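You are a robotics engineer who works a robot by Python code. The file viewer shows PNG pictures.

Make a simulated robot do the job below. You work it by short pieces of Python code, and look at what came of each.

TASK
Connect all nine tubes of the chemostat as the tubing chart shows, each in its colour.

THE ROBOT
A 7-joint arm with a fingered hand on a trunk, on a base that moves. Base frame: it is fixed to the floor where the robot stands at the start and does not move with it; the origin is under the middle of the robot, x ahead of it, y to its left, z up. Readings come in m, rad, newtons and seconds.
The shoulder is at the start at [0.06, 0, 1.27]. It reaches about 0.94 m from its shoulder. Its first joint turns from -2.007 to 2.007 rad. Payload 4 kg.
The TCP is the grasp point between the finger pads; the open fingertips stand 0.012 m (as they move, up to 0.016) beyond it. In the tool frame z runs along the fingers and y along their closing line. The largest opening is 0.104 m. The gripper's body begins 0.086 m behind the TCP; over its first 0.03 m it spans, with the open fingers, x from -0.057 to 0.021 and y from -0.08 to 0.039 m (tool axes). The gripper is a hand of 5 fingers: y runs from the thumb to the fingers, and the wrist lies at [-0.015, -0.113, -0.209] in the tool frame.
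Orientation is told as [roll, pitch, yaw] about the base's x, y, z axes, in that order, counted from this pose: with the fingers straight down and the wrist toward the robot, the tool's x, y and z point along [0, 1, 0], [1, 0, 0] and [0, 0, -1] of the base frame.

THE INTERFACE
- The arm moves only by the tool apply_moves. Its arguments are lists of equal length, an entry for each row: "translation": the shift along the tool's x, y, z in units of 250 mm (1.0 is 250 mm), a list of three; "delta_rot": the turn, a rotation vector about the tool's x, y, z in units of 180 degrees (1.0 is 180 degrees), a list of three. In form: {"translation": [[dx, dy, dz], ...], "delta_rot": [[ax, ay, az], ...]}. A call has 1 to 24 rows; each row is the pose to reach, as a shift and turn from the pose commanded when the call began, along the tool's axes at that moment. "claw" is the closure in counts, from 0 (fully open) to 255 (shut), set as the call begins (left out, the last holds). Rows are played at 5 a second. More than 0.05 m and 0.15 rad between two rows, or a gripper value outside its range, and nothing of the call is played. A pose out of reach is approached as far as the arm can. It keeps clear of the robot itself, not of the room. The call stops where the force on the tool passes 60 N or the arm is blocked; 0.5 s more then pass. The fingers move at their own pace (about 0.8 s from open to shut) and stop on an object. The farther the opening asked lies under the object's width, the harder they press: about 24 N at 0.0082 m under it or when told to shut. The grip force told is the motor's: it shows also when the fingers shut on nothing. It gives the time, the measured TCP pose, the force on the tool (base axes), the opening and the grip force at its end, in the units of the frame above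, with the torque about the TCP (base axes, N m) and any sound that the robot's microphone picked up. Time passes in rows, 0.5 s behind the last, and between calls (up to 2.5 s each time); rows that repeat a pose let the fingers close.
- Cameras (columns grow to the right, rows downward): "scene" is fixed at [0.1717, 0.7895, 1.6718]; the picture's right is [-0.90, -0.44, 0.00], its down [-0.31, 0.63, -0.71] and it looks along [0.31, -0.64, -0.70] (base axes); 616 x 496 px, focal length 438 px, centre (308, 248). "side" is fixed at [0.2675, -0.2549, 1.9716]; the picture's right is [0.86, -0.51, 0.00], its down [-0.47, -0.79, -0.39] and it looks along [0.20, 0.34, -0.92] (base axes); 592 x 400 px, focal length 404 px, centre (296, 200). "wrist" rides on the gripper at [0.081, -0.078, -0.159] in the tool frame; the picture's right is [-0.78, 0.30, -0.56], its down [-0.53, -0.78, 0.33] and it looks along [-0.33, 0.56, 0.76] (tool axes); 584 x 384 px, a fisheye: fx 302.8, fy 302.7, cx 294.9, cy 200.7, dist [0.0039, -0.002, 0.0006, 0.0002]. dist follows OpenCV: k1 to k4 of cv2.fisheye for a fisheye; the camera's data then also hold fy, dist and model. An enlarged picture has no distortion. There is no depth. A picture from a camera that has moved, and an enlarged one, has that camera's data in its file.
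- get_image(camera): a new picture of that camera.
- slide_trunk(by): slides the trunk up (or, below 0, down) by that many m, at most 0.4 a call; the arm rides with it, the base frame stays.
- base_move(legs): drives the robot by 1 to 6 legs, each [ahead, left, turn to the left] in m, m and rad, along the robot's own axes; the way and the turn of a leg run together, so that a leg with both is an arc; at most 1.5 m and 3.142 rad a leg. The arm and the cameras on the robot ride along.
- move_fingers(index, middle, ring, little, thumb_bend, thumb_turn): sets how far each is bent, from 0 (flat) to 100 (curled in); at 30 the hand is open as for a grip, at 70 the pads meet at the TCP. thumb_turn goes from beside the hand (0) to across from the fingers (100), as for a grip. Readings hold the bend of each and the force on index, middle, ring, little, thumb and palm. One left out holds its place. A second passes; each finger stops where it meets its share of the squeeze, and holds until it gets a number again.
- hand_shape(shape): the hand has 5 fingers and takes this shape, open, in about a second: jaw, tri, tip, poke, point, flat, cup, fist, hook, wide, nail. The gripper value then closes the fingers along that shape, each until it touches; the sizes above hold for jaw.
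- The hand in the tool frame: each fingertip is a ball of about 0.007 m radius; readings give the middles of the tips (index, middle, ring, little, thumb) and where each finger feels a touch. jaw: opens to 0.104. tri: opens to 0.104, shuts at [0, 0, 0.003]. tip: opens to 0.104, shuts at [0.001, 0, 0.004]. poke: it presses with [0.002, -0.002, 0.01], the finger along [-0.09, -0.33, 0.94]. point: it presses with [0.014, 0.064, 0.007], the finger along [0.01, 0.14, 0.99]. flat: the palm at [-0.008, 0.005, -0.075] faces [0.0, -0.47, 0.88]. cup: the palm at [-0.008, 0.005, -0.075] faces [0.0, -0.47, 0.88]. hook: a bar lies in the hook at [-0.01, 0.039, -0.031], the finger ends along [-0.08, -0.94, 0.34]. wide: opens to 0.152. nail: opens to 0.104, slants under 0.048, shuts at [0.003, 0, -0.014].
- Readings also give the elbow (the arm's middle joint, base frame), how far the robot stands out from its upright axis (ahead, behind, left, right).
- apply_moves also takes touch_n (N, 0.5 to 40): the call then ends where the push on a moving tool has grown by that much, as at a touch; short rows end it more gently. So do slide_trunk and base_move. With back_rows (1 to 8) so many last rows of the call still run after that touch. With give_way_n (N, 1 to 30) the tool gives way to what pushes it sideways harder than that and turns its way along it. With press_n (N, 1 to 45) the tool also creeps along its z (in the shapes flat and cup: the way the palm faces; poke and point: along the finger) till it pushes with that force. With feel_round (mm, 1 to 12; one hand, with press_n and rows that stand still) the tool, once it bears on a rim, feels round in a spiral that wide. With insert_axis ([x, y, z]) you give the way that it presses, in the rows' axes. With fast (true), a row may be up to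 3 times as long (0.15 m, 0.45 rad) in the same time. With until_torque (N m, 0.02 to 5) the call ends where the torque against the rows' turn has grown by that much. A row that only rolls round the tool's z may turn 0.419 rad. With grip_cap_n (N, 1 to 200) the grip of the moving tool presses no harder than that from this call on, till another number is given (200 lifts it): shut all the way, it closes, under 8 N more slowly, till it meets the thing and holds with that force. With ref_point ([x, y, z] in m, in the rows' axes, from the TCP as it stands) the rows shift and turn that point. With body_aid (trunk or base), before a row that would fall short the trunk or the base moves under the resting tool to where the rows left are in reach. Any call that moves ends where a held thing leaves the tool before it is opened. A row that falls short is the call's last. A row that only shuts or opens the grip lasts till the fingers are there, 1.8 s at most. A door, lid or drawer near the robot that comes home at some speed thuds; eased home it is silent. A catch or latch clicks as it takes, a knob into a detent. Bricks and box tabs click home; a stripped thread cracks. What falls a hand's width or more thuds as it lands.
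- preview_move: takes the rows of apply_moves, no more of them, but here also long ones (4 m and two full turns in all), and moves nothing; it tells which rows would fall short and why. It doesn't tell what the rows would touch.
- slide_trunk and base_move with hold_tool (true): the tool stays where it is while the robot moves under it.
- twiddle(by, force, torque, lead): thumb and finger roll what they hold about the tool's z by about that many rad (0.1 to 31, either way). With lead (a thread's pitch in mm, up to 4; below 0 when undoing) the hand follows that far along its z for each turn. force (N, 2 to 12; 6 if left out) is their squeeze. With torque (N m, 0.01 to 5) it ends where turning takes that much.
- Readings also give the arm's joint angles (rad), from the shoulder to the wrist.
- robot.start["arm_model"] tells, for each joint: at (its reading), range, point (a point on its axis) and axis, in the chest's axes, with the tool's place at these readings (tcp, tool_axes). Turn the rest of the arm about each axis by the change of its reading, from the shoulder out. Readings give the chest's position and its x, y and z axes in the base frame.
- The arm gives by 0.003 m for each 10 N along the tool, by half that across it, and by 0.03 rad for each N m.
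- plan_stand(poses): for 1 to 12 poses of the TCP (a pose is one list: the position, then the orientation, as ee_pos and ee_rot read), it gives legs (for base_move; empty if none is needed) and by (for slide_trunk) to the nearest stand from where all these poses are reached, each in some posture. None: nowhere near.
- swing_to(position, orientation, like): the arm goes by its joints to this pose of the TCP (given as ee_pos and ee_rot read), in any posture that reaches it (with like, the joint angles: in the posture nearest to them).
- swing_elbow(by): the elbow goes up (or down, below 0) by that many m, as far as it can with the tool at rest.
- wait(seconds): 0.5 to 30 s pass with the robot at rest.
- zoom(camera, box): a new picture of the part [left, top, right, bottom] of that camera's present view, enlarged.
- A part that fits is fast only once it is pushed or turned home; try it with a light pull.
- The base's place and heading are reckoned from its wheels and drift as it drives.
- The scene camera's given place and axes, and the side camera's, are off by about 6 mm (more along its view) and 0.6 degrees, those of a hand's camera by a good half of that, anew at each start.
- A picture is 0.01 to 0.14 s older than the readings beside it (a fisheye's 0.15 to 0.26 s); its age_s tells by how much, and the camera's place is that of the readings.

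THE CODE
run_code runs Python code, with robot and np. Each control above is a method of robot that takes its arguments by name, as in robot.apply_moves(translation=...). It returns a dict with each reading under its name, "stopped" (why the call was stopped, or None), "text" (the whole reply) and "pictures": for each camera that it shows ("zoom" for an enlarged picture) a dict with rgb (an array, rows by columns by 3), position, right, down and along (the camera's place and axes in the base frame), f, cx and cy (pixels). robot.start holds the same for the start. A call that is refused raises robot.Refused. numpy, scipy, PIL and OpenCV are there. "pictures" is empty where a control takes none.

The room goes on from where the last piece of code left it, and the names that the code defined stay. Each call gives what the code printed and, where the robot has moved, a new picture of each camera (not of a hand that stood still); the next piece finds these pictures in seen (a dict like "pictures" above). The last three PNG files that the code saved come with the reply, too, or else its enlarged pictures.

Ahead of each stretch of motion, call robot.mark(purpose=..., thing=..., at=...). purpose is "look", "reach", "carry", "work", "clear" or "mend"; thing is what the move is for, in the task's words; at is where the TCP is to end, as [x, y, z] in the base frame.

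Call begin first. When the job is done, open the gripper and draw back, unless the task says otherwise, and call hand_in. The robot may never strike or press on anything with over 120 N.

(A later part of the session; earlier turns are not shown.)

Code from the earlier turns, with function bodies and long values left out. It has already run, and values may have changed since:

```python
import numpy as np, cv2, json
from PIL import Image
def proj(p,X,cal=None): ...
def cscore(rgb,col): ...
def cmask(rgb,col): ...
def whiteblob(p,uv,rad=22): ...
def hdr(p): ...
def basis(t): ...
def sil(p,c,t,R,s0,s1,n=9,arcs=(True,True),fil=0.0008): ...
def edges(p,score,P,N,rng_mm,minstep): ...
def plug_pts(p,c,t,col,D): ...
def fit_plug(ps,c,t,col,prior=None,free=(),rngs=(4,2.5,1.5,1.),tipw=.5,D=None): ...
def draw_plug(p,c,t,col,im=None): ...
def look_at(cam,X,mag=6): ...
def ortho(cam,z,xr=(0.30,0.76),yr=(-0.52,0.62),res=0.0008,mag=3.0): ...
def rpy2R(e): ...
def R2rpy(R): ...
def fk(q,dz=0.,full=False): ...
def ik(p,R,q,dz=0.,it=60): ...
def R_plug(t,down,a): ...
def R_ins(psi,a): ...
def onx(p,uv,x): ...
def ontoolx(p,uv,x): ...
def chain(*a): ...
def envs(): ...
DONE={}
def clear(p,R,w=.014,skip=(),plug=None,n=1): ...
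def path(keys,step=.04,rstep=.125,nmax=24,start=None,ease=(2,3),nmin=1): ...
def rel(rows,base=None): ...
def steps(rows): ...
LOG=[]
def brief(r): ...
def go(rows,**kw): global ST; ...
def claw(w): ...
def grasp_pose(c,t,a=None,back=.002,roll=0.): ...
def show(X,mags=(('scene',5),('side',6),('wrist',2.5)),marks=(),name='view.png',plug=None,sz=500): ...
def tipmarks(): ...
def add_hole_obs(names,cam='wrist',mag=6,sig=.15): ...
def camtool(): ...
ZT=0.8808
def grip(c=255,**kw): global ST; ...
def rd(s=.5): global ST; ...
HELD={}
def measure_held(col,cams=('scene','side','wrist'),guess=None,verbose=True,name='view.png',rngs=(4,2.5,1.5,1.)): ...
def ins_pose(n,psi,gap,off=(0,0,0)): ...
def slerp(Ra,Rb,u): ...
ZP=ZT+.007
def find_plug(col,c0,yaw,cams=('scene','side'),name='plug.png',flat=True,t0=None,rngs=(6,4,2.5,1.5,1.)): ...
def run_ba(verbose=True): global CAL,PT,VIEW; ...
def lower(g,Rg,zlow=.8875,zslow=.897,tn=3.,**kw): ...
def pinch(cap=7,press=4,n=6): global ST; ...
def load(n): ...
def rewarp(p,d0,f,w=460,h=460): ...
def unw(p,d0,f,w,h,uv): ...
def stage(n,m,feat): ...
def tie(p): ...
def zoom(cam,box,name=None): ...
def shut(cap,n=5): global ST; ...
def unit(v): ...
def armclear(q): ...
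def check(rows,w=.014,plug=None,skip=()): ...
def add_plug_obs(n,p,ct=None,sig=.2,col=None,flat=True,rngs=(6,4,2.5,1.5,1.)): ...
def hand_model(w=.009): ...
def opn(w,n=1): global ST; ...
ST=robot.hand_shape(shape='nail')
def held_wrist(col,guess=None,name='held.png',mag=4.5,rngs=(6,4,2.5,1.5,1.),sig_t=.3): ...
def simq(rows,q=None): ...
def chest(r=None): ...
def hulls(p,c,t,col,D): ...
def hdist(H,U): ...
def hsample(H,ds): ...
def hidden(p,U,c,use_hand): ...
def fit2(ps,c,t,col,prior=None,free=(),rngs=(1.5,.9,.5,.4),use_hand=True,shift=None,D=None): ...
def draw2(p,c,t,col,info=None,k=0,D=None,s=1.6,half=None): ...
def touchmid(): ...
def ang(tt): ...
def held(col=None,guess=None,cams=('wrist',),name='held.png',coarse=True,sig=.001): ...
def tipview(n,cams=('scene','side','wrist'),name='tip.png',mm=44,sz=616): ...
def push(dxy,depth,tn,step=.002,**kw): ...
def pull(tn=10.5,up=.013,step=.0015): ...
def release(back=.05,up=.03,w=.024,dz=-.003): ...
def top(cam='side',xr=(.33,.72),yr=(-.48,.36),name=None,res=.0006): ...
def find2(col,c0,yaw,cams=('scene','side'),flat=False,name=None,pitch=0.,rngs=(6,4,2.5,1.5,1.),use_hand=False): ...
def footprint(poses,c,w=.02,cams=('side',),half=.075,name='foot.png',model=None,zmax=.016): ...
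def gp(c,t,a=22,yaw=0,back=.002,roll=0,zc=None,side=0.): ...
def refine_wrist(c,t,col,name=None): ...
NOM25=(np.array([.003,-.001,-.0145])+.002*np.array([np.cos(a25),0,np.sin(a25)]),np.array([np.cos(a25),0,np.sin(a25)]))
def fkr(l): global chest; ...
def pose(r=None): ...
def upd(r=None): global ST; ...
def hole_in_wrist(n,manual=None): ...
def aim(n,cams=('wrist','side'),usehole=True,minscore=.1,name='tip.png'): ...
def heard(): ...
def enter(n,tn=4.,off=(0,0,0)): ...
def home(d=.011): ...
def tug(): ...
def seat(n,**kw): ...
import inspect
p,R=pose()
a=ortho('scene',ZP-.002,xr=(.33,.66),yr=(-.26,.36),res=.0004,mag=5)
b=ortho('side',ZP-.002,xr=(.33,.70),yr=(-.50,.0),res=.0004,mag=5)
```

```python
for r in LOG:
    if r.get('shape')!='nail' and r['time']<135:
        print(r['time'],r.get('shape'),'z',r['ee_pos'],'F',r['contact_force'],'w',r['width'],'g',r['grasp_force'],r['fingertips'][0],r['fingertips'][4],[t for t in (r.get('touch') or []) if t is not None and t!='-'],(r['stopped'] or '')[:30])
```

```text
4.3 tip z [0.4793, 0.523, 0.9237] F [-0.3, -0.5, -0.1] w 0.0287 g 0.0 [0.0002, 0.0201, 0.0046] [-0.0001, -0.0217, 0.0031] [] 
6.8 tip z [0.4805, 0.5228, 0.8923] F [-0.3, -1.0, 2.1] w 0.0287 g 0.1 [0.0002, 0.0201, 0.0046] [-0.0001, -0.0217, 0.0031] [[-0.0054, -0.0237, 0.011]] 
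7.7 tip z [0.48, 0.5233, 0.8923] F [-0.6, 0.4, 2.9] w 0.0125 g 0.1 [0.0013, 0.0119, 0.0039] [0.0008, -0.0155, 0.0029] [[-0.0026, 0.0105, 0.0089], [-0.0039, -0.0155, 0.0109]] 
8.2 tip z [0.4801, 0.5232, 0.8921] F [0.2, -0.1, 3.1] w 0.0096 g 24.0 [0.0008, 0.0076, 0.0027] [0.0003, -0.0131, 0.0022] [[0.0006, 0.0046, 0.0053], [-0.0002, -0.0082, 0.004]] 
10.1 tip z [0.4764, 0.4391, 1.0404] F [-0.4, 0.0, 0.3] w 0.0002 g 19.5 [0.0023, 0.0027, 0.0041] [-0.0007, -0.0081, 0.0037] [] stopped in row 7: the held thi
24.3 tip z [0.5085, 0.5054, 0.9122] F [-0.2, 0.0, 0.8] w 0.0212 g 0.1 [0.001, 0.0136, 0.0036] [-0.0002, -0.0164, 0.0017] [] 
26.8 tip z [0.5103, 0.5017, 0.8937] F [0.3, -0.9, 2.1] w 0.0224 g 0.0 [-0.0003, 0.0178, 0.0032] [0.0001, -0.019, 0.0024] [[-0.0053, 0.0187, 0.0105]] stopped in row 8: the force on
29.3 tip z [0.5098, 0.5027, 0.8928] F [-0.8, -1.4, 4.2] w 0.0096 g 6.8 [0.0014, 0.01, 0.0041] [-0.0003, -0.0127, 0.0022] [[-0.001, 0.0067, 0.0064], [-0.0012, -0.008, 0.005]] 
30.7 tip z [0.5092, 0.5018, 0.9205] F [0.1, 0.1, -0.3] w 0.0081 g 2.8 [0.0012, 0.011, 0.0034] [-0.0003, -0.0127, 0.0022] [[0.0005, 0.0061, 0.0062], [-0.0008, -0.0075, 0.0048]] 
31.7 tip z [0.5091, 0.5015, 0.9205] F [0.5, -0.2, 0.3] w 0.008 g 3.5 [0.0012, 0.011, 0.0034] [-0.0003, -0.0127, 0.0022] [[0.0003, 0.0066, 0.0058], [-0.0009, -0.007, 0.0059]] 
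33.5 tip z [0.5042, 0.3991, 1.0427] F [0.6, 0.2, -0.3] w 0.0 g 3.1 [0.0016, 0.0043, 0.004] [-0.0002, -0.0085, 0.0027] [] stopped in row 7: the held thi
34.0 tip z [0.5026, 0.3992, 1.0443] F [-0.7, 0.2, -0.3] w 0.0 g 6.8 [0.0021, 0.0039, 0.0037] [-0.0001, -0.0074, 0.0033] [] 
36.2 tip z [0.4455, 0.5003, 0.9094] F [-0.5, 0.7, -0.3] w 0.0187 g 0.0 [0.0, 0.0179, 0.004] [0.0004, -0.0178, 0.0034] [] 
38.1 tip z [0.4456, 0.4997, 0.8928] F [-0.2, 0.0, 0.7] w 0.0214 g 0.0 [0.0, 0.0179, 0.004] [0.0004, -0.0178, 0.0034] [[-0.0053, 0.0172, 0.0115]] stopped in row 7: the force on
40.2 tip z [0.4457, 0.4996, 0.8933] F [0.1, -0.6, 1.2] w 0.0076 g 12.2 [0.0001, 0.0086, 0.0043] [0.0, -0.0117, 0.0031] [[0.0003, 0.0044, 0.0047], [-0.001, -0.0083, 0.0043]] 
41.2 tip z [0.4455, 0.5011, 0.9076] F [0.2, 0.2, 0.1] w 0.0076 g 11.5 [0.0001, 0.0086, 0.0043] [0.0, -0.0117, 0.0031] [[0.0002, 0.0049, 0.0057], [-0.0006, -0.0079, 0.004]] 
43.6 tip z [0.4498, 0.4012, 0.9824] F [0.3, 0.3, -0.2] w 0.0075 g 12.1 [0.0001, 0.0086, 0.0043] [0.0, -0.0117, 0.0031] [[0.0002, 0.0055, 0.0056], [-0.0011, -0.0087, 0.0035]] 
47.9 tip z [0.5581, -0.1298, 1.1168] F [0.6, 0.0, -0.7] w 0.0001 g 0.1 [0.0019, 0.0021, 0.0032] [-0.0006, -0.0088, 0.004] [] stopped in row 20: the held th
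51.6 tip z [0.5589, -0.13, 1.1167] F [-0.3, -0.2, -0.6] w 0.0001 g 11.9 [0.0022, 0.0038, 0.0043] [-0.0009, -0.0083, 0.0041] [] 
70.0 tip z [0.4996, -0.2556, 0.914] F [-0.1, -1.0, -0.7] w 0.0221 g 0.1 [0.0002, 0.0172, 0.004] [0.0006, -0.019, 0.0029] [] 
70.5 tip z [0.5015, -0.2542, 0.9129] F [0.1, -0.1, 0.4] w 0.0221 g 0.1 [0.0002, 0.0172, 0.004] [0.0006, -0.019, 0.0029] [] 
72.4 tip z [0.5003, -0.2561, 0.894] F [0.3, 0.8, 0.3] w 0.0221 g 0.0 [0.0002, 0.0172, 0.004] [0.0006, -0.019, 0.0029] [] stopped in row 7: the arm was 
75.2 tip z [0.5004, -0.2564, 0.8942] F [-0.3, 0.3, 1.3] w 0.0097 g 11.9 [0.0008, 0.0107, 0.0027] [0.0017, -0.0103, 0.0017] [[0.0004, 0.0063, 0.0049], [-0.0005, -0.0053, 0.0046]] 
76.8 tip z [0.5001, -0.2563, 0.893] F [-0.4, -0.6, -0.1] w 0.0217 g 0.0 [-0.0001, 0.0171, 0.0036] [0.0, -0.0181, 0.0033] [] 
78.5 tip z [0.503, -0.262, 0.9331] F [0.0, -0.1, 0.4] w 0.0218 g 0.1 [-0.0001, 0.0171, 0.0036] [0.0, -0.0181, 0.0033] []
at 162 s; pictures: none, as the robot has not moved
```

```python
def envs():
    B={'table':((.35,-.445,ZT-.03),(.73,.59,ZT)),'rackL':((.602,.335,ZT),(.68,.547,ZT+.042)),'pump':((.577,.07,ZT),(.706,.272,PT['IN1'][2])),
       'rollers':((.566,.085,ZT+.015),(.58,.257,ZT+.07)),'rackC':((.602,-.232,ZT),(.68,.015,ZT+.042)),'air':((.604,-.412,ZT),(.686,-.285,PT['PA'][2])),
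       'board':((.713,-.24,1.02),(.74,.385,1.36)),'post1':((.712,.30,ZT),(.74,.34,1.05)),'post2':((.712,-.2,ZT),(.74,-.16,1.05))}
    C={n:(PT[n][:2],.031,PT[n][2]) for n in('GLU','LAC','ACE')}
    for k in 'ABC': C['col'+k]=((PT['F'+k][:2]+PT['A'+k][:2])/2-[.005,0],.034,PT['F'+k][2])
    for n in DONE: C['plug'+n]=(PT[n][:2],.007,PT[n][2]+.028); C['neck'+n]=(PT[n][:2],.003,PT[n][2]+.042)
    return B,C
def psitab(n,filled,psis=range(-100,50,10),hold=None,w=.024):
    global DONE
    D0=DONE; H0=dict(HELD); DONE={k:'x' for k in filled}
    if hold is not None: HELD.update(c=hold[0],t=hold[1])
    out=[]
    for ps in psis:
        p,R=ins_pose(n,ps,-.011); own={'IN':'pump','OU':'pump','PA':'air','PB':'air','PC':'air'}.get(n[:2], n if n in('GLU','LAC','ACE') else 'col'+n[1])
        c=clear(p,R,w,skip=(own,)); q,e=ik(p,R,np.array(ST['joint angles']),dz=-.1)
        out.append('%d:%d%s%s'%(ps,c[0]*1000,'' if c[0]>.004 else '('+c[1]+'/'+c[2]+')','' if e<.001 else '!'))
    DONE=D0; HELD.update(H0); print(n,filled,' '.join(out))
for n,f in [('OUT1',['IN1','IN2','OUT2']),('OUT2',['IN1','IN2','IN3','OUT3']),('OUT2',['IN1','IN3']),('OUT3',['IN1','IN2','IN3','OUT2']),('IN2',['IN1','IN3','OUT2','OUT3','OUT1']),('IN3',['IN2','OUT3']),('IN1',[]),('ACE',['LAC']),('LAC',['GLU','ACE']),('GLU',[]),
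            ('FC',['AC']),('FC',['AC','AB']),('AB',['AC','FC']),('AB',['AC','FC','FB']),('FB',['AB','AA']),('AA',['FB','FA']),('FA',['AA']),('PB',['PC']),('PB',['PC','PA']),('PA',['PB','PC'])]:
    psitab(n,f,hold=NOM25)
```

```text
OUT1 ['IN1', 'IN2', 'OUT2'] -100:-21(LAC/cam) -90:0(board/mMCP) -80:0(plugIN1/tIP) -70:-4(plugIN1/tIP) -60:-10(plugIN1/tIP) -50:-11(plugIN1/tIP) -40:-10(neckIN1/tMCP) -30:-9(neckIN1/tMCP) -20:-6(neckIN1/tbase) -10:0(neckIN1/tbase) 0:-2(neckIN1/palm) 10:-10(neckIN1/palm) 20:-8(neckIN2/tbase) 30:-10(plugOUT2/tIP) 40:-11(plugOUT2/tIP)
OUT2 ['IN1', 'IN2', 'IN3', 'OUT3'] -100:-28(ACE/cam) -90:0(board/mMCP) -80:-2(neckIN1/tMCP) -70:-8(neckIN1/tbase) -60:-10(plugIN2/tIP) -50:-11(plugIN2/tIP) -40:-10(neckIN2/tMCP) -30:-9(neckIN2/tMCP) -20:-6(neckIN2/tbase) -10:0(neckIN2/tbase) 0:-2(neckIN2/palm) 10:-10(neckIN2/palm) 20:-8(neckIN3/tbase) 30:-11(plugOUT3/tIP) 40:-11(plugOUT3/tIP)
OUT2 ['IN1', 'IN3'] -100:-28(ACE/cam) -90:0(board/mMCP) -80:-2(neckIN1/tMCP) -70:-8(neckIN1/tbase) -60:-4(neckIN1/tbase) -50:-7(neckIN1/palm) -40:-1(neckIN1/palm) -30:-4(neckIN1/palm) -20:1(neckIN1/palm) -10:3(plugIN3/tMCP) 0:0(plugIN3/tMCP) 10:-2(neckIN3/tMCP) 20:-8(neckIN3/tbase) 30:-4(neckIN3/tbase) 40:-7(neckIN3/palm)
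OUT3 ['IN1', 'IN2', 'IN3', 'OUT2'] -100:-7(board/mMCP) -90:-3(neckOUT2/palm) -80:-10(neckOUT2/palm) -70:-8(neckIN2/tbase) -60:-10(plugIN3/tIP) -50:-11(plugIN3/tIP) -40:-10(neckIN3/tMCP) -30:-9(neckIN3/tMCP) -20:-8(plugOUT2/iPIP) -10:-3(plugOUT2/iPIP) 0:-2(neckIN3/palm) 10:-10(neckIN3/palm) 20:-8(neckIN3/palm) 30:-10(neckIN3/iMCP) 40:-8(neckIN3/iPIP)
IN2 ['IN1', 'IN3', 'OUT2', 'OUT3', 'OUT1'] -100:-3(plugOUT2/iPIP) -90:-3(neckIN1/palm) -80:-10(neckIN1/palm) -70:-8(neckIN1/palm) -60:-10(neckIN1/iMCP) -50:-8(neckIN1/iPIP) -40:-8(plugIN1/iPIP) -30:-8(plugIN1/iPIP) -20:-8(plugIN1/iPIP) -10:-3(plugIN1/iPIP) 0:3(plugIN1/iDIP) 10:0(plugIN3/tIP) 20:-4(plugIN3/tIP) 30:-10(plugIN3/tIP) 40:-11(plugIN3/tIP)
IN3 ['IN2', 'OUT3'] -100:-3(plugOUT3/iPIP) -90:-2(neckIN2/palm) -80:-10(neckIN2/palm) -70:-8(neckIN2/palm) -60:-10(neckIN2/iMCP) -50:-8(neckIN2/iPIP) -40:-8(plugIN2/iPIP) -30:-8(plugIN2/iPIP) -20:-8(plugIN2/iPIP) -10:-3(plugIN2/iPIP) 0:3(plugIN2/iDIP) 10:8 20:13 30:18 40:24
IN1 [] -100:19 -90:26 -80:28 -70:29 -60:29 -50:29 -40:29 -30:30 -20:32 -10:33 0:35 10:36 20:33 30:31 40:27
ACE ['LAC'] -100:-4(neckLAC/palm)! -90:-4(neckLAC/palm)! -80:-13(neckLAC/palm) -70:-11(neckLAC/palm) -60:-6(neckLAC/iMCP) -50:-1(plugLAC/iPIP) -40:0(plugLAC/iPIP) -30:1(plugLAC/iPIP) -20:1(plugLAC/iPIP) -10:4 0:9 10:9 20:10 30:12 40:16
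LAC ['GLU', 'ACE'] -100:-4(neckGLU/palm)! -90:-4(neckGLU/palm)! -80:-13(neckGLU/palm)! -70:-11(neckGLU/palm) -60:-6(neckGLU/iMCP) -50:-1(plugGLU/iPIP) -40:0(plugGLU/iPIP) -30:1(plugGLU/iPIP) -20:1(plugGLU/iPIP) -10:4 0:9 10:9 20:3(plugACE/tIP) 30:-4(plugACE/tIP) 40:-9(neckACE/tMCP)
GLU [] -100:34! -90:36! -80:34! -70:31! -60:27! -50:22 -40:17 -30:12 -20:10 -10:9 0:9 10:9 20:9 30:10 40:11
FC ['AC'] -100:3(colA/cam) -90:7 -80:12 -70:16 -60:13 -50:10 -40:6 -30:2(plugAC/ttip) -20:-2(plugAC/ttip) -10:-8(plugAC/ttip) 0:-12(plugAC/ttip) 10:-10(plugAC/ttip) 20:-5(plugAC/ttip) 30:-1(plugAC/tIP) 40:1(plugAC/tIP)
FC ['AC', 'AB'] -100:3(colA/cam) -90:2(neckAB/palm) -80:-1(neckAB/palm) -70:0(neckAB/iMCP) -60:-5(neckAB/iPIP) -50:-8(neckAB/iPIP) -40:-10(neckAB/iPIP) -30:-11(plugAB/iPIP) -20:-13(plugAB/iPIP) -10:-10(plugAB/iDIP) 0:-12(plugAC/ttip) 10:-10(plugAC/ttip) 20:-5(plugAC/ttip) 30:-1(plugAC/tIP) 40:1(plugAC/tIP)
AB ['AC', 'FC'] -100:6 -90:8 -80:12 -70:17 -60:20 -50:15 -40:11 -30:9 -20:4 -10:-1(plugFC/tIP) 0:-6(plugFC/tIP) 10:-9(plugFC/tIP) 20:-13(plugFC/tIP) 30:-13(plugFC/tIP) 40:-9(plugFC/tIP)
AB ['AC', 'FC', 'FB'] -100:-2(neckFB/mtip) -90:-1(neckFB/mtip) -80:1(neckFB/mtip) -70:4 -60:-1(neckFB/mMCP) -50:-5(neckFB/mMCP) -40:-9(neckFB/mMCP) -30:-9(neckFB/mMCP) -20:-8(neckFB/mPIP) -10:-9(plugFB/itip) 0:-11(plugFB/itip) 10:-9(plugFC/tIP) 20:-13(plugFC/tIP) 30:-13(plugFC/tIP) 40:-9(plugFC/tIP)
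FB ['AB', 'AA'] -100:6 -90:2(neckAA/palm) -80:-1(neckAA/palm) -70:0(neckAA/iMCP) -60:-5(neckAA/iPIP) -50:-8(neckAA/iPIP) -40:-10(neckAA/iPIP) -30:-11(plugAA/iPIP) -20:-13(plugAA/iPIP) -10:-10(plugAA/iDIP) 0:-12(plugAB/ttip) 10:-10(plugAB/ttip) 20:-5(plugAB/ttip) 30:-1(plugAB/tIP) 40:1(plugAB/tIP)
AA ['FB', 'FA'] -100:-2(neckFA/mtip) -90:-1(neckFA/mtip) -80:1(neckFA/mtip) -70:4 -60:-1(neckFA/mMCP) -50:-5(neckFA/mMCP) -40:-9(neckFA/mMCP) -30:-9(neckFA/mMCP) -20:-7(neckFA/mPIP) -10:-9(plugFA/itip) 0:-11(plugFA/itip) 10:-9(plugFB/tIP) 20:-13(plugFB/tIP) 30:-13(plugFB/tIP) 40:-9(plugFB/tIP)
FA ['AA'] -100:6 -90:8 -80:12 -70:16 -60:13 -50:9 -40:6 -30:2(plugAA/ttip) -20:-3(plugAA/ttip) -10:-8(plugAA/ttip) 0:-12(plugAA/ttip) 10:-10(plugAA/ttip) 20:-5(plugAA/ttip) 30:-1(plugAA/tIP) 40:1(plugAA/tIP)
PB ['PC'] -100:0(colC/cam) -90:16 -80:26 -70:23 -60:19 -50:16 -40:11 -30:6 -20:0(plugPC/tIP) -10:-6(plugPC/tIP) 0:-13(plugPC/tIP) 10:-11(plugPC/tIP) 20:-11(plugPC/tIP) 30:-8(plugPC/tIP)! 40:-3(plugPC/tIP)!
PB ['PC', 'PA'] -100:0(colC/cam) -90:5 -80:7 -70:3(neckPA/mMCP) -60:-2(neckPA/mMCP) -50:-6(neckPA/mMCP) -40:-7(neckPA/mMCP) -30:-4(plugPA/iPIP) -20:-8(plugPA/iDIP) -10:-10(plugPA/iDIP) 0:-13(plugPC/tIP) 10:-11(plugPC/tIP) 20:-11(plugPC/tIP) 30:-8(plugPC/tIP)! 40:-3(plugPC/tIP)!
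PA ['PB', 'PC'] -100:-12(colC/palm) -90:-12(colC/palm) -80:-6(colC/palm) -70:-2(colC/palm) -60:2(colC/palm) -50:11 -40:11 -30:6 -20:0(plugPB/tIP) -10:-6(plugPB/tIP) 0:-13(plugPB/tIP) 10:-11(plugPB/tIP) 20:-11(plugPB/tIP) 30:-8(plugPB/tIP)! 40:-3(plugPB/tIP)!
at 162 s; pictures: none, as the robot has not moved
```

```python
PLG={}
for k,col,c0,yw in [('RMb','R',(.486,.203),-13),('RMa','R',(.462,.187),0),('GMb','G',(.412,.201),-11),('GMa','G',(.372,.196),-11),('BMa','B',(.535,.160),20),('BMb','B',(.563,.156),15)]:
    PLG[k]=find2(col,c0,yw,cams=('scene',),flat=True)+(col,)
def plug_pts(c,t,col):
    s=np.r_[np.linspace(-.0105,.0105,8),np.linspace(.015,.0225,4),-.016,-.02]; r=np.r_[[.007]*8,[.0045 if col=='B' else .0035]*4,.004,.003]
    return c+s[:,None]*t,r
def plug_clear(g,R,w,skip=(),n=3):
    nm,X,r=hand_model(w); X=g+X@R.T; out=[]
    for k,(c,t,col) in PLG.items():
        if k in skip: continue
        P,rr=plug_pts(c,t,col); D=np.linalg.norm(X[:,None]-P[None],axis=2)-r[:,None]-rr[None]; i,j=np.unravel_index(D.argmin(),D.shape)
        out.append((round(float(D.min())*1000,1),k,nm[i]))
    return sorted(out)[:n]
c,t,_=PLG['RMb']
ps=[]
for back,yaw in [(-.024,0),(-.020,13),(.002,0),(.002,10)]:
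    g,Rg=gp(c,t,a=25,yaw=yaw,back=back,zc=ZP+.001); ps.append((g,Rg)); print(back,yaw,g.round(4),plug_clear(g,Rg,.021,n=4),clear(g,Rg,.021,skip=('table',)))
footprint(ps[:3],c,w=.021,cams=('scene',),half=.07)
```

```text
plug [0.4849 0.2069 0.8874] yaw -12.7 pitch 0.4 inl 52 57
plug [0.4612 0.1907 0.8875] yaw 1.7 pitch 0.6 inl 61 66
plug [0.411  0.2049 0.8879] yaw -11.3 pitch -0.0 inl 56 61
plug [0.3716 0.1982 0.8877] yaw -11.5 pitch 0.4 inl 52 58
plug [0.5322 0.1636 0.888 ] yaw 18.5 pitch 3.4 inl 61 72
plug [0.5626 0.1587 0.8884] yaw 14.6 pitch 0.4 inl 56 59
-0.024 0 [0.4794 0.2348 0.8748] [(-3.6, 'RMb', 'rDIP'), (2.1, 'RMa', 'ttip'), (11.7, 'BMa', 'lPIP'), (17.2, 'GMb', 'tIP')] (0.0289, 'rollers', 'iPIP')
-0.02 13 [0.475  0.2292 0.8748] [(-6.8, 'RMa', 'ttip'), (-2.7, 'RMb', 'mDIP'), (5.0, 'BMa', 'lPIP'), (14.6, 'GMb', 'tIP')] (0.0275, 'rollers', 'lMCP')
0.002 0 [0.4851 0.2094 0.8748] [(-11.0, 'RMa', 'ttip'), (0.9, 'RMb', 'mDIP'), (2.3, 'BMa', 'lPIP'), (18.6, 'GMb', 'tIP')] (0.0231, 'rollers', 'iPIP')
0.002 10 [0.4847 0.2094 0.8748] [(-11.9, 'RMa', 'ttip'), (-4.7, 'BMa', 'lPIP'), (1.4, 'RMb', 'ttip'), (21.8, 'BMb', 'lMCP')] (0.0212, 'rollers', 'lMCP')
at 162 s; pictures: foot.png
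```

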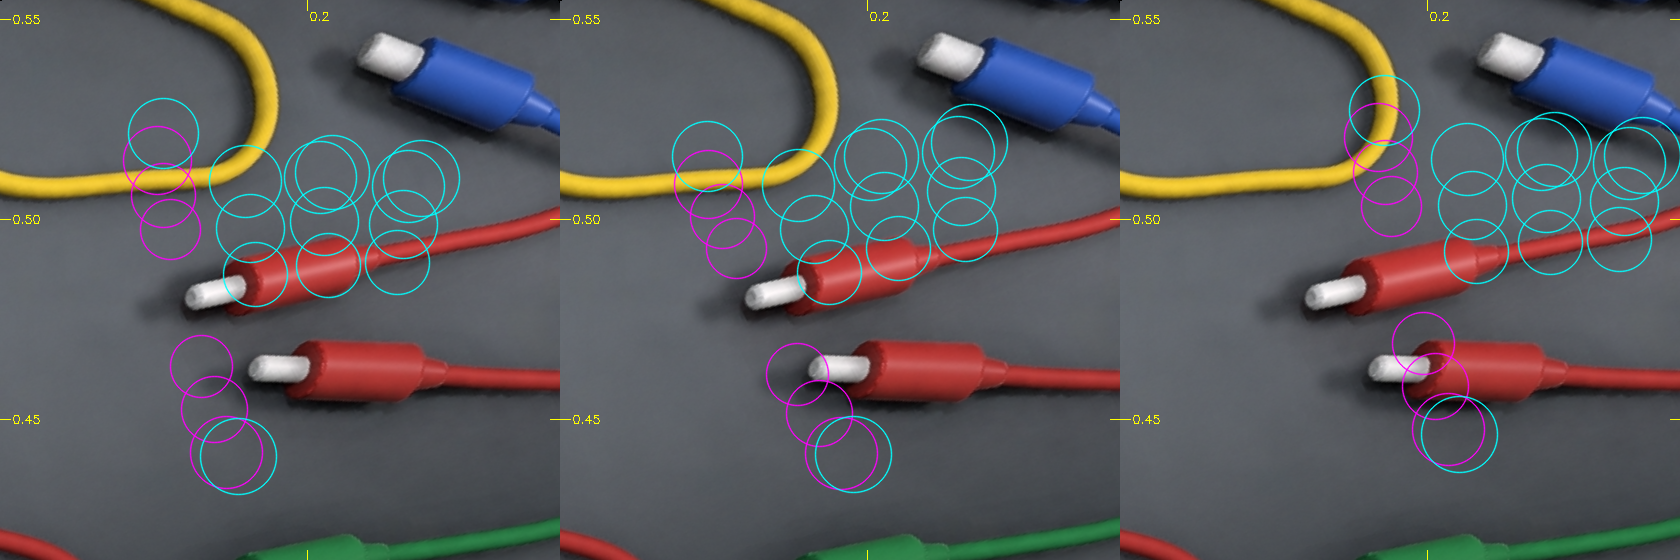

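```python
def vgroove(c,t,w=.003,a=22,yaw=0,back=0.,roll=0):
    "fingertips resting on the shoulders of a lying plug"
    hz=np.sqrt(.0145**2-(.0075+w/2)**2); return gp(c,t,a=a,yaw=yaw,back=back,roll=roll,zc=c[2]+hz)
c,t,_=PLG['RMb']
for yaw,roll in [(-13,0),(-18,0),(-18,4),(-18,-4)]:
    g,Rg=vgroove(c,t,yaw=yaw,back=-.002,roll=roll); print(yaw,roll,g.round(4),'index side up',Rg[2,1].round(3),plug_clear(g,Rg,.003,n=3))
g,Rg=vgroove(c,t,yaw=-16,back=-.002,roll=0)
p,R=pose(); d=unit(np.r_[R[:2,2],0]); p1=p-[0,0,.003]
hov=g+[0,0,.02]
keys=[(p1-d*.03+[0,0,.004],R),(p1-d*.085+[0,0,.03],slerp(R,Rg,.1)),(np.array([.51,.05,1.02]),slerp(R,Rg,.65)),(hov+[0,-.015,.05],Rg),(hov,Rg)]
rows=[(p1,R),(p1,R)]+path(keys,step=.04,rstep=.125,start=(p1,R),ease=(5,3),nmax=22)
print(check(rows[3:],w=.024)); print([clear(*r,.024) for r in rows[:8]]); print(np.round([np.linalg.norm(rows[i+1][0]-rows[i][0]) for i in range(len(rows)-1)],3))
```

```text
-13 0 [0.4857 0.2126 0.8846] index side up 0.0 [(-1.0, 'RMb', 'ttip'), (-0.0, 'RMa', 'ttip'), (15.7, 'BMa', 'rPIP')]
-18 0 [0.4862 0.2125 0.8846] index side up 0.0 [(-1.2, 'RMb', 'ttip'), (0.9, 'RMa', 'ttip'), (17.9, 'BMa', 'rPIP')]
-18 4 [0.4852 0.2126 0.8846] index side up -0.07 [(-0.8, 'RMb', 'ttip'), (2.0, 'RMa', 'ttip'), (16.6, 'BMa', 'rPIP')]
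-18 -4 [0.4872 0.2124 0.8847] index side up 0.07 [(-1.7, 'RMb', 'ttip'), (-0.2, 'RMa', 'ttip'), (19.3, 'BMa', 'rPIP')]
rows 19 steps [0.038 0.12 ] least 0 (0.0069, 'colC', 'ttip') end (0.023, 'rollers', 'iPIP') forearm (0.126, 'colB') qend [-0.56  0.76 -0.19  2.12 -0.2  -0.49  0.87] ik 0.0
   ['every row is in reach']
True
[(-0.0001, 'plugAC', 'mDIP'), (-0.0001, 'plugAC', 'mDIP'), (0.0044, 'colC', 'ttip'), (0.0069, 'colC', 'ttip'), (0.0136, 'colC', 'ttip'), (0.028, 'colB', 'itip'), (0.0341, 'colB', 'itip'), (0.0365, 'colB', 'itip')]
[0.    0.006 0.013 0.019 0.026 0.027 0.03  0.029 0.029 0.028 0.028 0.029 0.029 0.03  0.03  0.032 0.034 0.038 0.029 0.019 0.01 ]
at 162 s; pictures: scene, wrist, side
```

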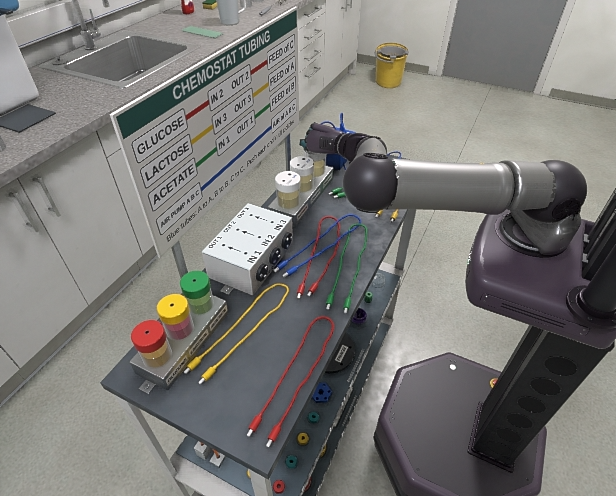

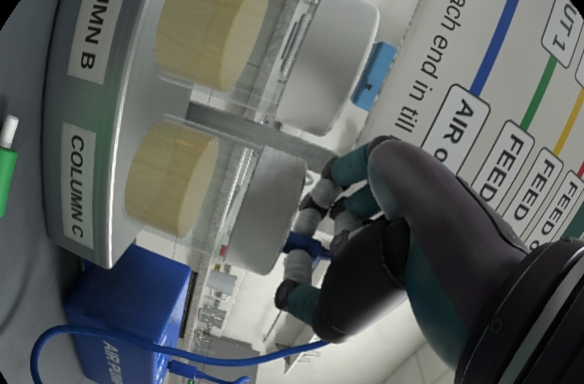

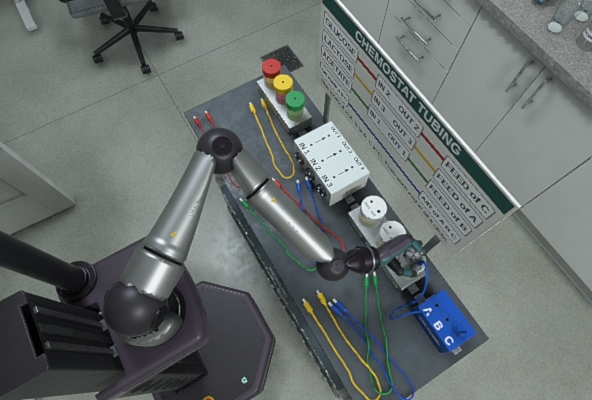

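```python
g,Rg=vgroove(c,t,yaw=-16,back=-.002,roll=2); hov=g+[0,0,.018]
keys=[(p1-d*.03+[0,0,.004],R),(p1-d*.085+[0,0,.03],slerp(R,Rg,.1)),(np.array([.51,.05,1.02]),slerp(R,Rg,.65)),(hov+[0,-.015,.05],Rg),(hov,Rg)]
rows=[(p1,R),(p1,R)]+path(keys,step=.04,rstep=.125,start=(p1,R),ease=(5,3),nmax=21); rows+=[rows[-1]]
robot.mark(purpose='reach',thing='red tube, first end',at=hov.tolist())
go(rows,claw=claw(.024))
c2,t2=refine_wrist(c,t,'R',name='ref.png')
show(PT['AC']+[0,0,.02],mags=(('scene',6),('side',6)))
```

```text
t 166.9 stop None pos [0.4847, 0.2134, 0.9026] F [0.3, -0.9, 0.6] T [-0.03, -0.01, 0.03] w 0.0245 grip 0.0 ff [0.0, 0.0, 0.1, 0.0, 0.1, 0.1]
  q [-0.49, 0.749, -0.124, 2.112, -0.206, -0.438, 0.845] elbow [0.2682, 0.1113, 1.4294] trunk [-0.753, 0.237] tips [0.0014, 0.0195, -0.0144] [0.002, -0.0197, -0.0144]
  > joints allow a turn about the tool's z of: [3.491, -6.109]
  > stops so far: 1
  off [-0.9646  0.5234  0.1961] [0.06 0.06 0.02]
Traceback (most recent call last):
  File "code83", line 6, in <module>
    c2,t2=refine_wrist(c,t,'R',name='ref.png')
          ~~~~~~~~~~~~^^^^^^^^^^^^^^^^^^^^^^^^
  File "code68", line 5, in refine_wrist
    c,t,i=fit_plug([q],c,t,col,prior=pri,rngs=(5,3,2)); c,t,i=fit2([q],c,t,col,prior=pri,rngs=(1.2,.7))
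          ~~~~~~~~^^^^^^^^^^^^^^^^^^^^^^^^^^^^^^^^^^^^
  File "code10", line 45, in fit_plug
    a,b=plug_pts(p,c,t,col,D); E.append((edges(p,s[0],a[0],a[1],rng,.1),edges(p,s[1],b[0],b[1],rng,.08)))
        ~~~~~~~~^^^^^^^^^^^^^
TypeError: plug_pts() takes 3 positional arguments but 5 were given
at 167 s; pictures: scene, wrist, side, 630_zoom.png
```

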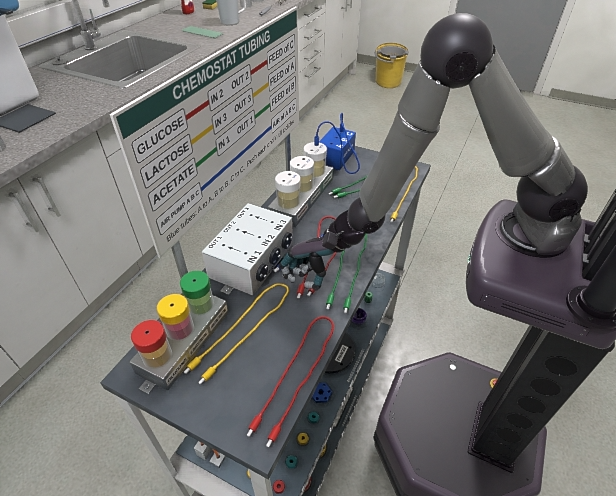

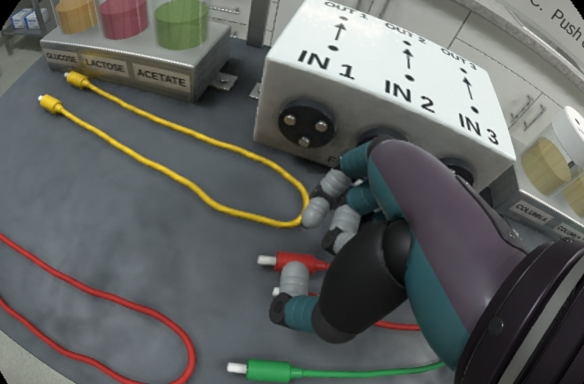

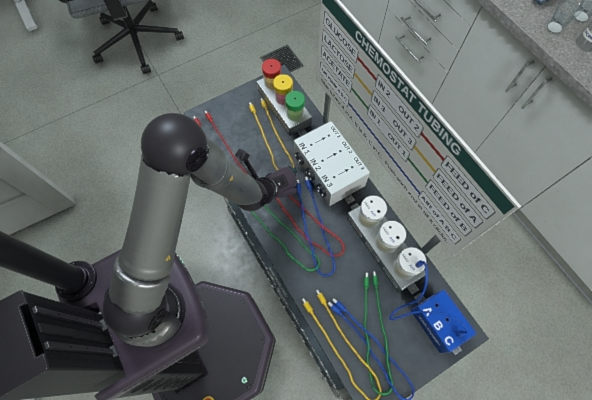

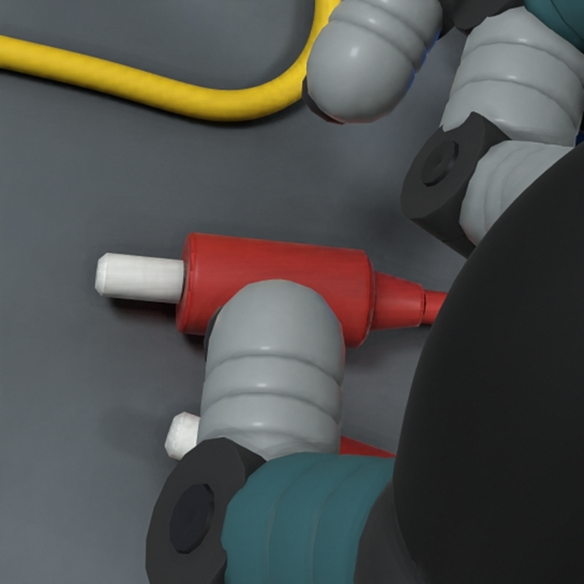

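```python
import linecache,re
plug_balls=plug_pts
src=inspect.getsource(plug_clear).replace('plug_pts','plug_balls'); exec(src,globals())
found=[]
for i in range(1,84):
    L=''.join(linecache.getlines('code%d'%i))
    if 'def plug_pts' in L: found.append(i)
print(found)
import ast
def getdef(i,name):
    L=''.join(linecache.getlines('code%d'%i)); return [ast.get_source_segment(L,n) for n in ast.parse(L).body if isinstance(n,ast.FunctionDef) and n.name==name][-1]
old=[i for i in found if i<80]; s_=getdef(old[-1],'plug_pts'); print(s_); exec(s_,globals())
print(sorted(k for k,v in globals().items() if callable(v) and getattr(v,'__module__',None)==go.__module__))
c,t,_=PLG['RMb']; c2,t2=refine_wrist(c,t,'R',name='ref.png')
```

```text
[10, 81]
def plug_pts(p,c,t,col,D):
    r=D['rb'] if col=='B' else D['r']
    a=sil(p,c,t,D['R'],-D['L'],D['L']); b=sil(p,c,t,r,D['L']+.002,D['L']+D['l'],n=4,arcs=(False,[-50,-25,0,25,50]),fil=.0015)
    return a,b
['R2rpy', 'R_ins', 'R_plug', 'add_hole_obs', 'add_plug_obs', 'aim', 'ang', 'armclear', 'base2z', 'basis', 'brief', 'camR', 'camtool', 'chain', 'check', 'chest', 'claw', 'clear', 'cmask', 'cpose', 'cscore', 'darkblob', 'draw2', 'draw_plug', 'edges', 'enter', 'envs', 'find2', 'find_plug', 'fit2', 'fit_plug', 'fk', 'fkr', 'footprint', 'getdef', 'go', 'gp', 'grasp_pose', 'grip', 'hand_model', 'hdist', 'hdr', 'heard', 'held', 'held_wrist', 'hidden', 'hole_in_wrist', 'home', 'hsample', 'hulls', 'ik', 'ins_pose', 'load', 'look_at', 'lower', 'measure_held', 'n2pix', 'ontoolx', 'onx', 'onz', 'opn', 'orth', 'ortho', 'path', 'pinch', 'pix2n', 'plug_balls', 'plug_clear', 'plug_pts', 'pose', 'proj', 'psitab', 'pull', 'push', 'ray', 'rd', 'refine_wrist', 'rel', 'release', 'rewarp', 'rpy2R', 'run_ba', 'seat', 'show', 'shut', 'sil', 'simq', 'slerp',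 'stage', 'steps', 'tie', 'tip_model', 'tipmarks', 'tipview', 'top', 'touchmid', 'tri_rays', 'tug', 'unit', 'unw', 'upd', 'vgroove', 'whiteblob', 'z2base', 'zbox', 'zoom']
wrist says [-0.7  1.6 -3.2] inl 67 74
at 167 s; pictures: ref.png
```

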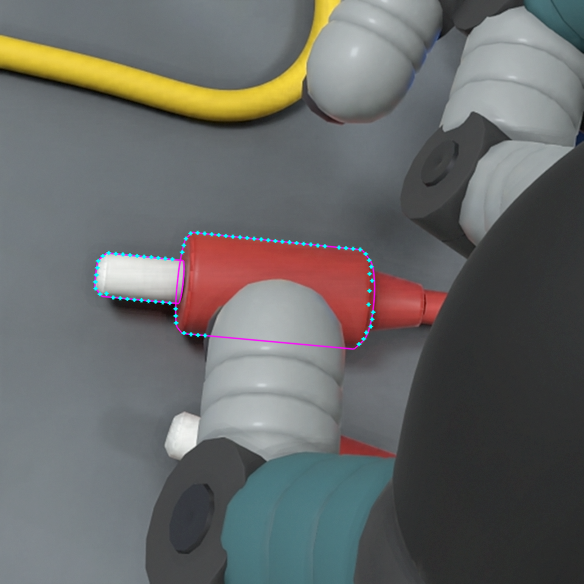

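```python
def refine_wrist(c,t,col,name=None):
    "the lying plug as the hand camera sees it, at its known height"
    q=look_at('wrist',c,5); z0=c[2]; t0=t.copy(); c0=c.copy(); pri=lambda c,t:np.r_[(c[2]-z0)/.00015,(t-t0)/np.array([.06,.06,.02]),(c-c0)/.005]
    c,t,i=fit_plug([q],c,t,col,prior=pri,rngs=(5,3,2)); c,t,i=fit2([q],c,t,col,prior=pri,rngs=(1.2,.7))
    print('wrist says',((c-c0)*1000).round(1),'heading',np.degrees(np.arctan2(t[0],t[1])).round(1),'inl',i['inl'],i['n'])
    if name: Image.fromarray(draw2(q,c,t,col,i,s=1)).save(name)
    return (c,t) if i['inl']>25 and np.linalg.norm(c-c0)<.007 else (c0,t0)
c2,t2=refine_wrist(c,t,'R')
g,Rg=vgroove(c2,t2,yaw=-16,back=-.001,roll=2); print(g)
robot.mark(purpose='reach',thing='red tube, first end',at=g.tolist())
lower(g,Rg,zlow=g[2]-.005,zslow=g[2]+.004,tn=2.,claw=claw(.003),grip_cap_n=12)
show(c2,mags=(('scene',6),('wrist',4)))
```

```text
wrist says [-1.8  2.1 -0.4] heading -10.3 inl 53 76
[0.4837 0.2119 0.8838]
t 168.9 stop stopped in row 7: the force on the tool changed by as much as was asked; the commanded pose now lies on the row's line, as far along as the tool got pos [0.4845, 0.2125, 0.8845] F [-0.3, -0.1, 1.1] T [-0.02, -0.01, -0.01] w 0.0019 grip 7.9 ff [0.0, 0.0, 0.1, 0.0, 0.0, 0.0]
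  q [-0.684, 0.801, -0.264, 2.073, -0.01, -0.353, 0.771] elbow [0.2543, 0.1612, 1.4195] trunk [-0.754, 0.236] tips [0.0042, 0.0048, -0.0152] [0.0038, -0.0067, -0.0174]
  > joints allow a turn about the tool's z of: [3.316, -6.283]
  > stops so far: 1
  > stopped in row 7: the force on the tool changed by as much as was asked; the commanded pose now lies on the row's line, as far along as the tool got
  off [ 0.9443 -0.2691  4.8457] [-0.17  0.21  0.15]
at 169 s; pictures: scene, wrist, side, view.png
```

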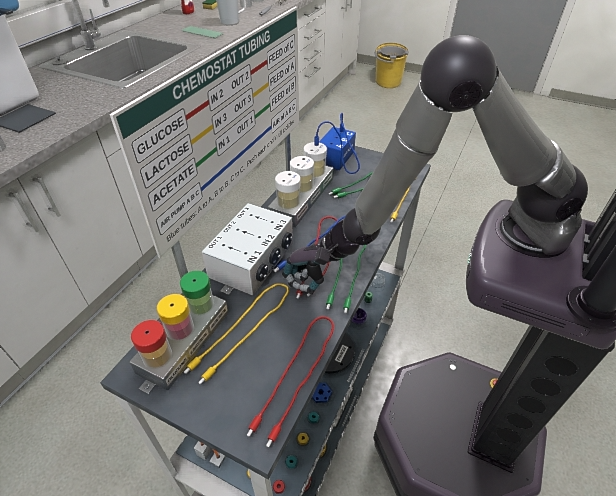

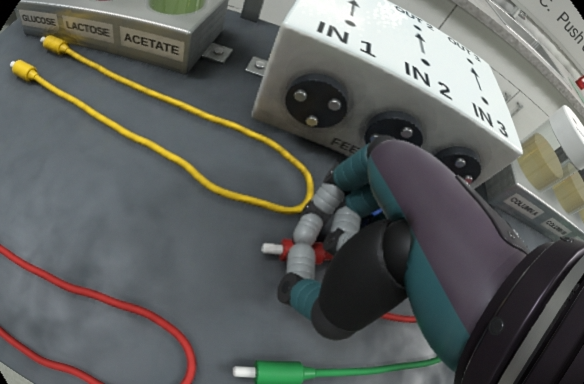

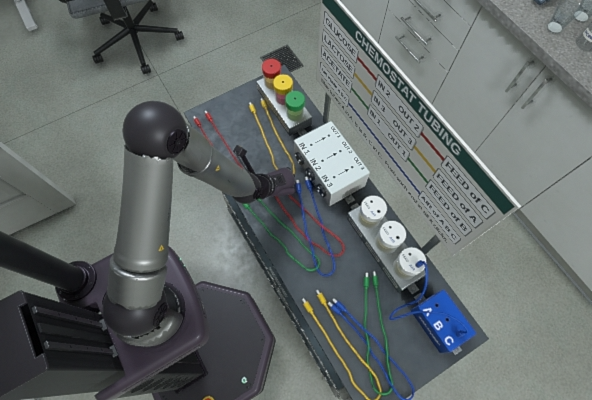

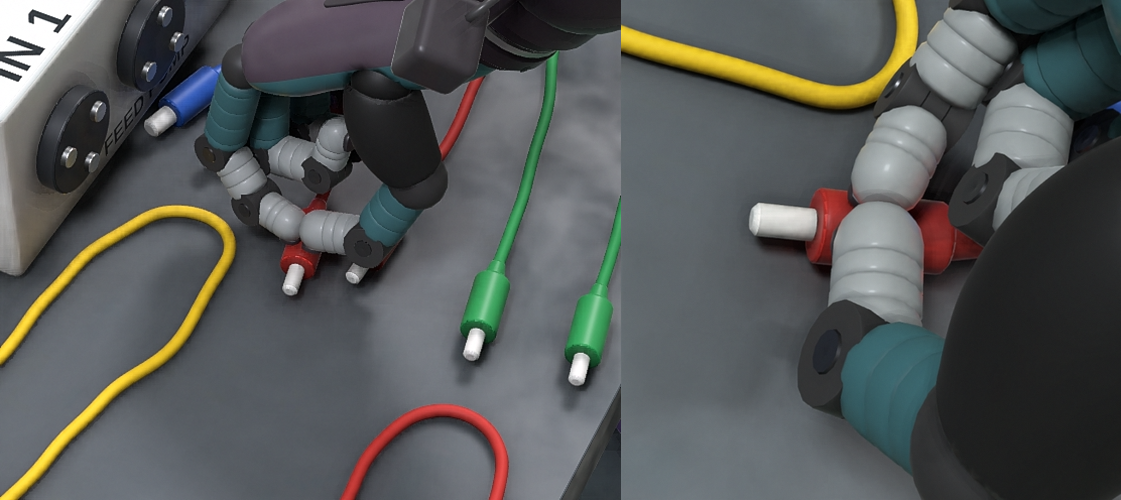

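```python
push([-.0007,0],.004,2.5,step=.001)
show(c2,mags=(('scene',6),('wrist',4)))
```

```text
t 170.1 stop stopped in row 4: the force on the tool changed by as much as was asked; the commanded pose now lies on the row's line, as far along as the tool got pos [0.4832, 0.2118, 0.886] F [1.0, -0.2, 2.1] T [-0.04, 0.01, -0.02] w 0.0031 grip 1.2 ff [2.5, 0.1, 0.0, 0.0, 0.0, 0.1]
  q [-0.688, 0.798, -0.265, 2.079, -0.009, -0.354, 0.771] elbow [0.2536, 0.1596, 1.4173] trunk [-0.754, 0.236] tips [0.0038, 0.0074, -0.0151] [0.0031, -0.0094, -0.0156]
  > touch: [[-0.0012, 0.0044, -0.0088], -, -, -, -]
  > joints allow a turn about the tool's z of: [3.316, -6.283]
  > stops so far: 1
  > stopped in row 4: the force on the tool changed by as much as was asked; the commanded pose now lies on the row's line, as far along as the tool got
  off [-1.1531 -0.3599  4.9253] [-0.05  0.01 -0.04]
  sank -1.0
at 170 s; pictures: scene, wrist, side, view.png
```

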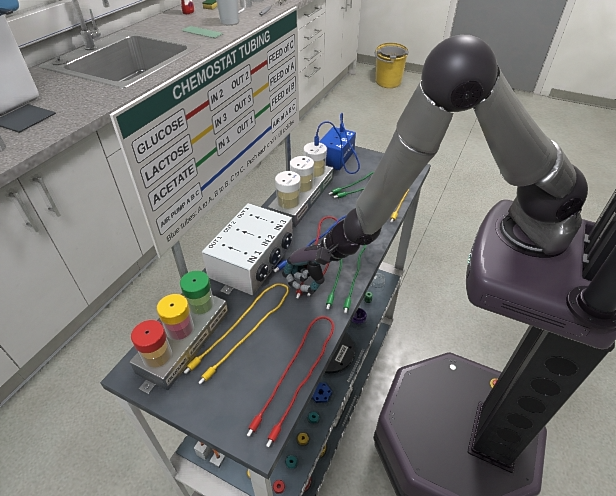

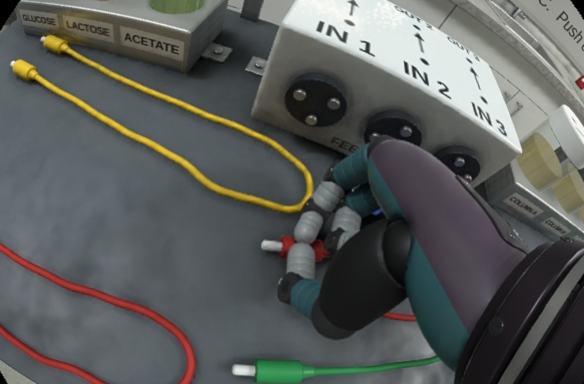

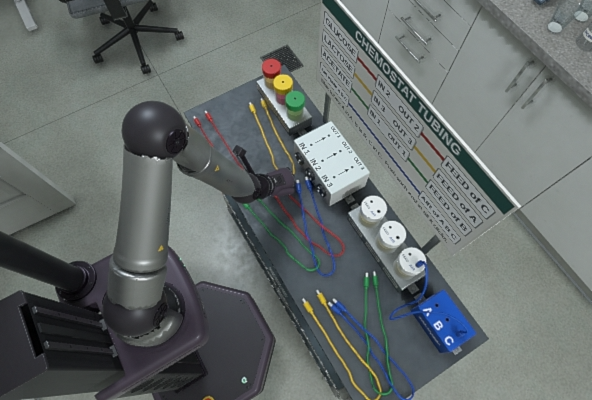

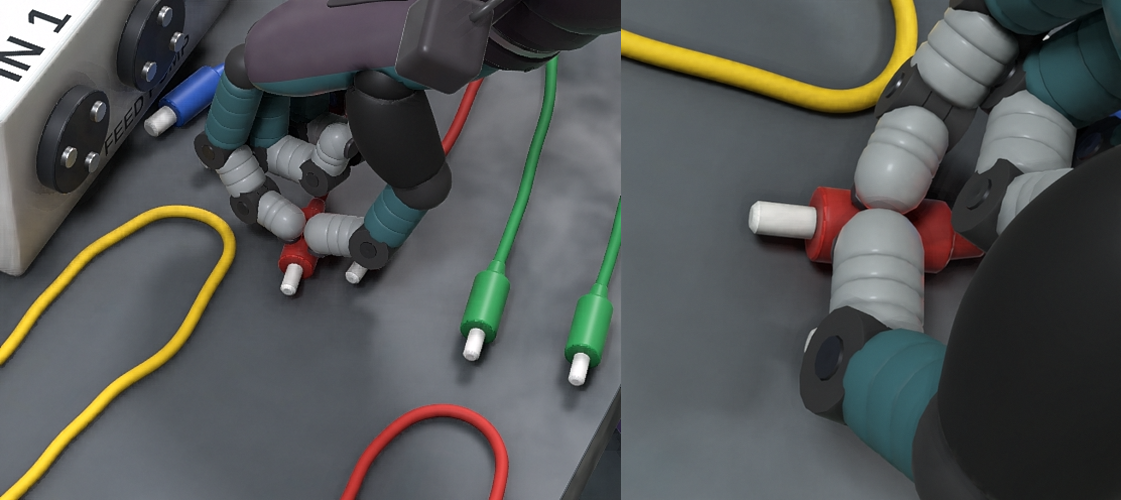

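```python
p,R=pose()
D=[(.0012,.002,-.001),(.001,.006,-.001),(0,.011,-.001),(-.001,.016,-.001),(-.002,.020,-.001),(-.0025,.022,-.001),(-.0025,.022,-.001)]
robot.mark(purpose='work',thing='slide the red tube end clear of its twin',at=(p+D[-1]).tolist())
go([(p+np.array(d),R) for d in D])
show(c2+[0,.02,0],mags=(('scene',6),('wrist',4)))
```

```text
t 171.9 stop None pos [0.4806, 0.2329, 0.8826] F [0.1, 0.2, -0.5] T [0.01, 0.01, 0.0] w 0.0038 grip 0.1 ff [0.0, 0.0, 0.0, 0.1, 0.1, 0.1]
  q [-0.764, 0.817, -0.286, 2.054, 0.061, -0.335, 0.768] elbow [0.2451, 0.1758, 1.412] trunk [-0.754, 0.236] tips [0.0029, 0.0085, -0.0132] [0.0028, -0.0105, -0.0151]
  > joints allow a turn about the tool's z of: [3.316, -6.283]
  > stops so far: 1
  off [-0.261  -0.5974 -2.043 ] [ 0.07 -0.14 -0.02]
at 172 s; pictures: scene, wrist, side, view.png
```

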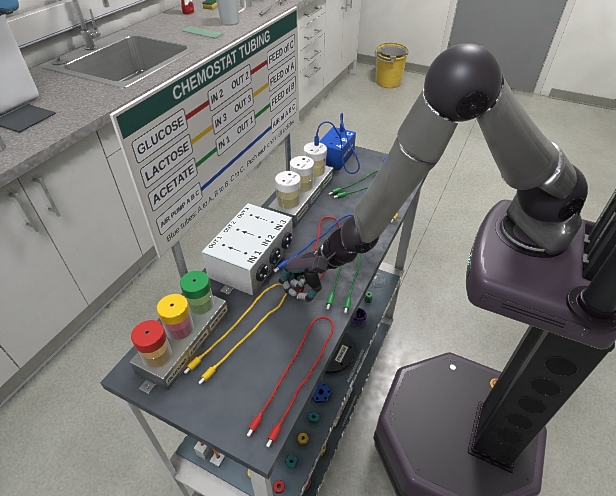

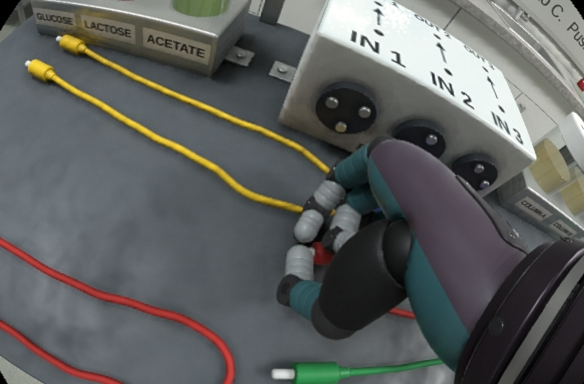

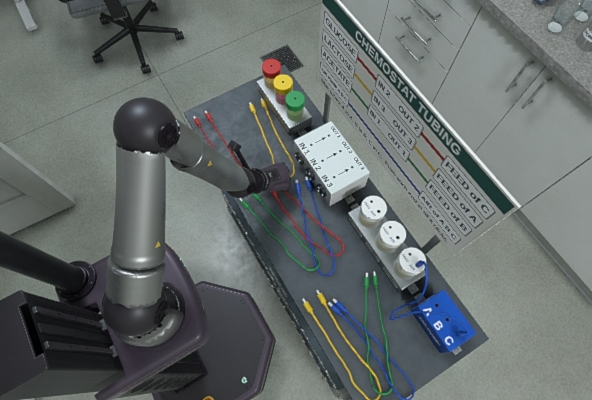

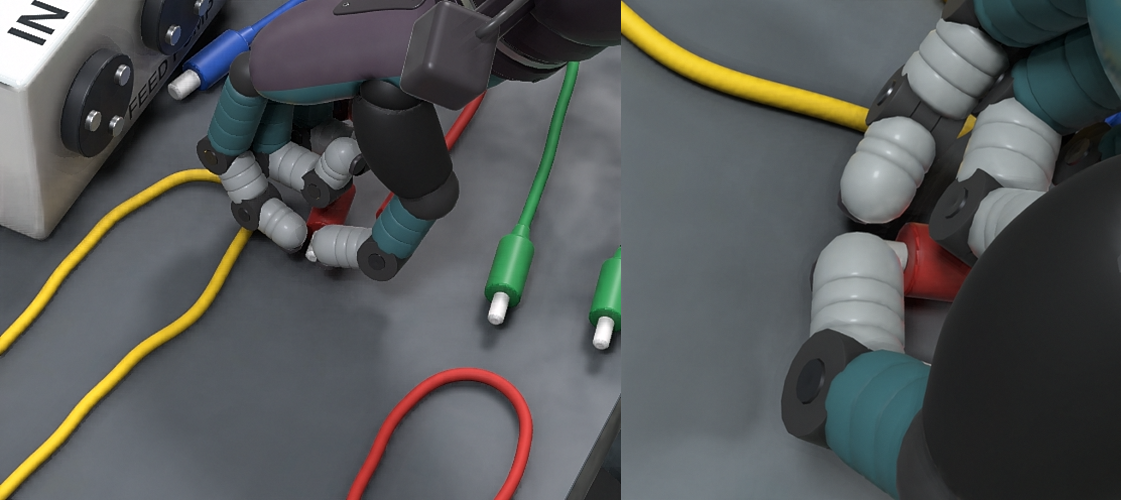

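```python
p,R=pose(); X0=p+R@np.array([-.01,.005,-.032])
ps=[look_at('scene',X0,6),look_at('wrist',X0,4)]
ims=[]
for q in ps:
    im=q['rgb'].copy(); s=900/im.shape[0]; im=cv2.resize(im,None,fx=s,fy=s,interpolation=cv2.INTER_CUBIC)[:898]; im=(255*(im/255.)**.7).astype(np.uint8)
    nm,X,r=hand_model(.0038); X=p+X@R.T
    for n,x,rr in zip(nm,X,r):
        if n in('palm','wrist','cam') or 'MCP' in n or n[0] in 'lr': continue
        u=proj(q,x)*s; d=np.linalg.norm(x-q['position']); k=rr*q['f']/((x-q['position'])@q['along'])*s
        cv2.circle(im,(int(u[0]),int(u[1])),int(k),(255,0,255) if n[0]=='m' else (0,255,0),1,cv2.LINE_AA)
    ims.append(im)
Image.fromarray(np.hstack(ims)).save('model.png'); print([i.shape for i in ims])
```

```text
[(898, 1118, 3), (898, 900, 3)]
at 172 s; pictures: none, as the robot has not moved
```

```python
Image.fromarray(np.hstack(ims)).save('model2.png')
```

```text
at 172 s; pictures: none, as the robot has not moved
```

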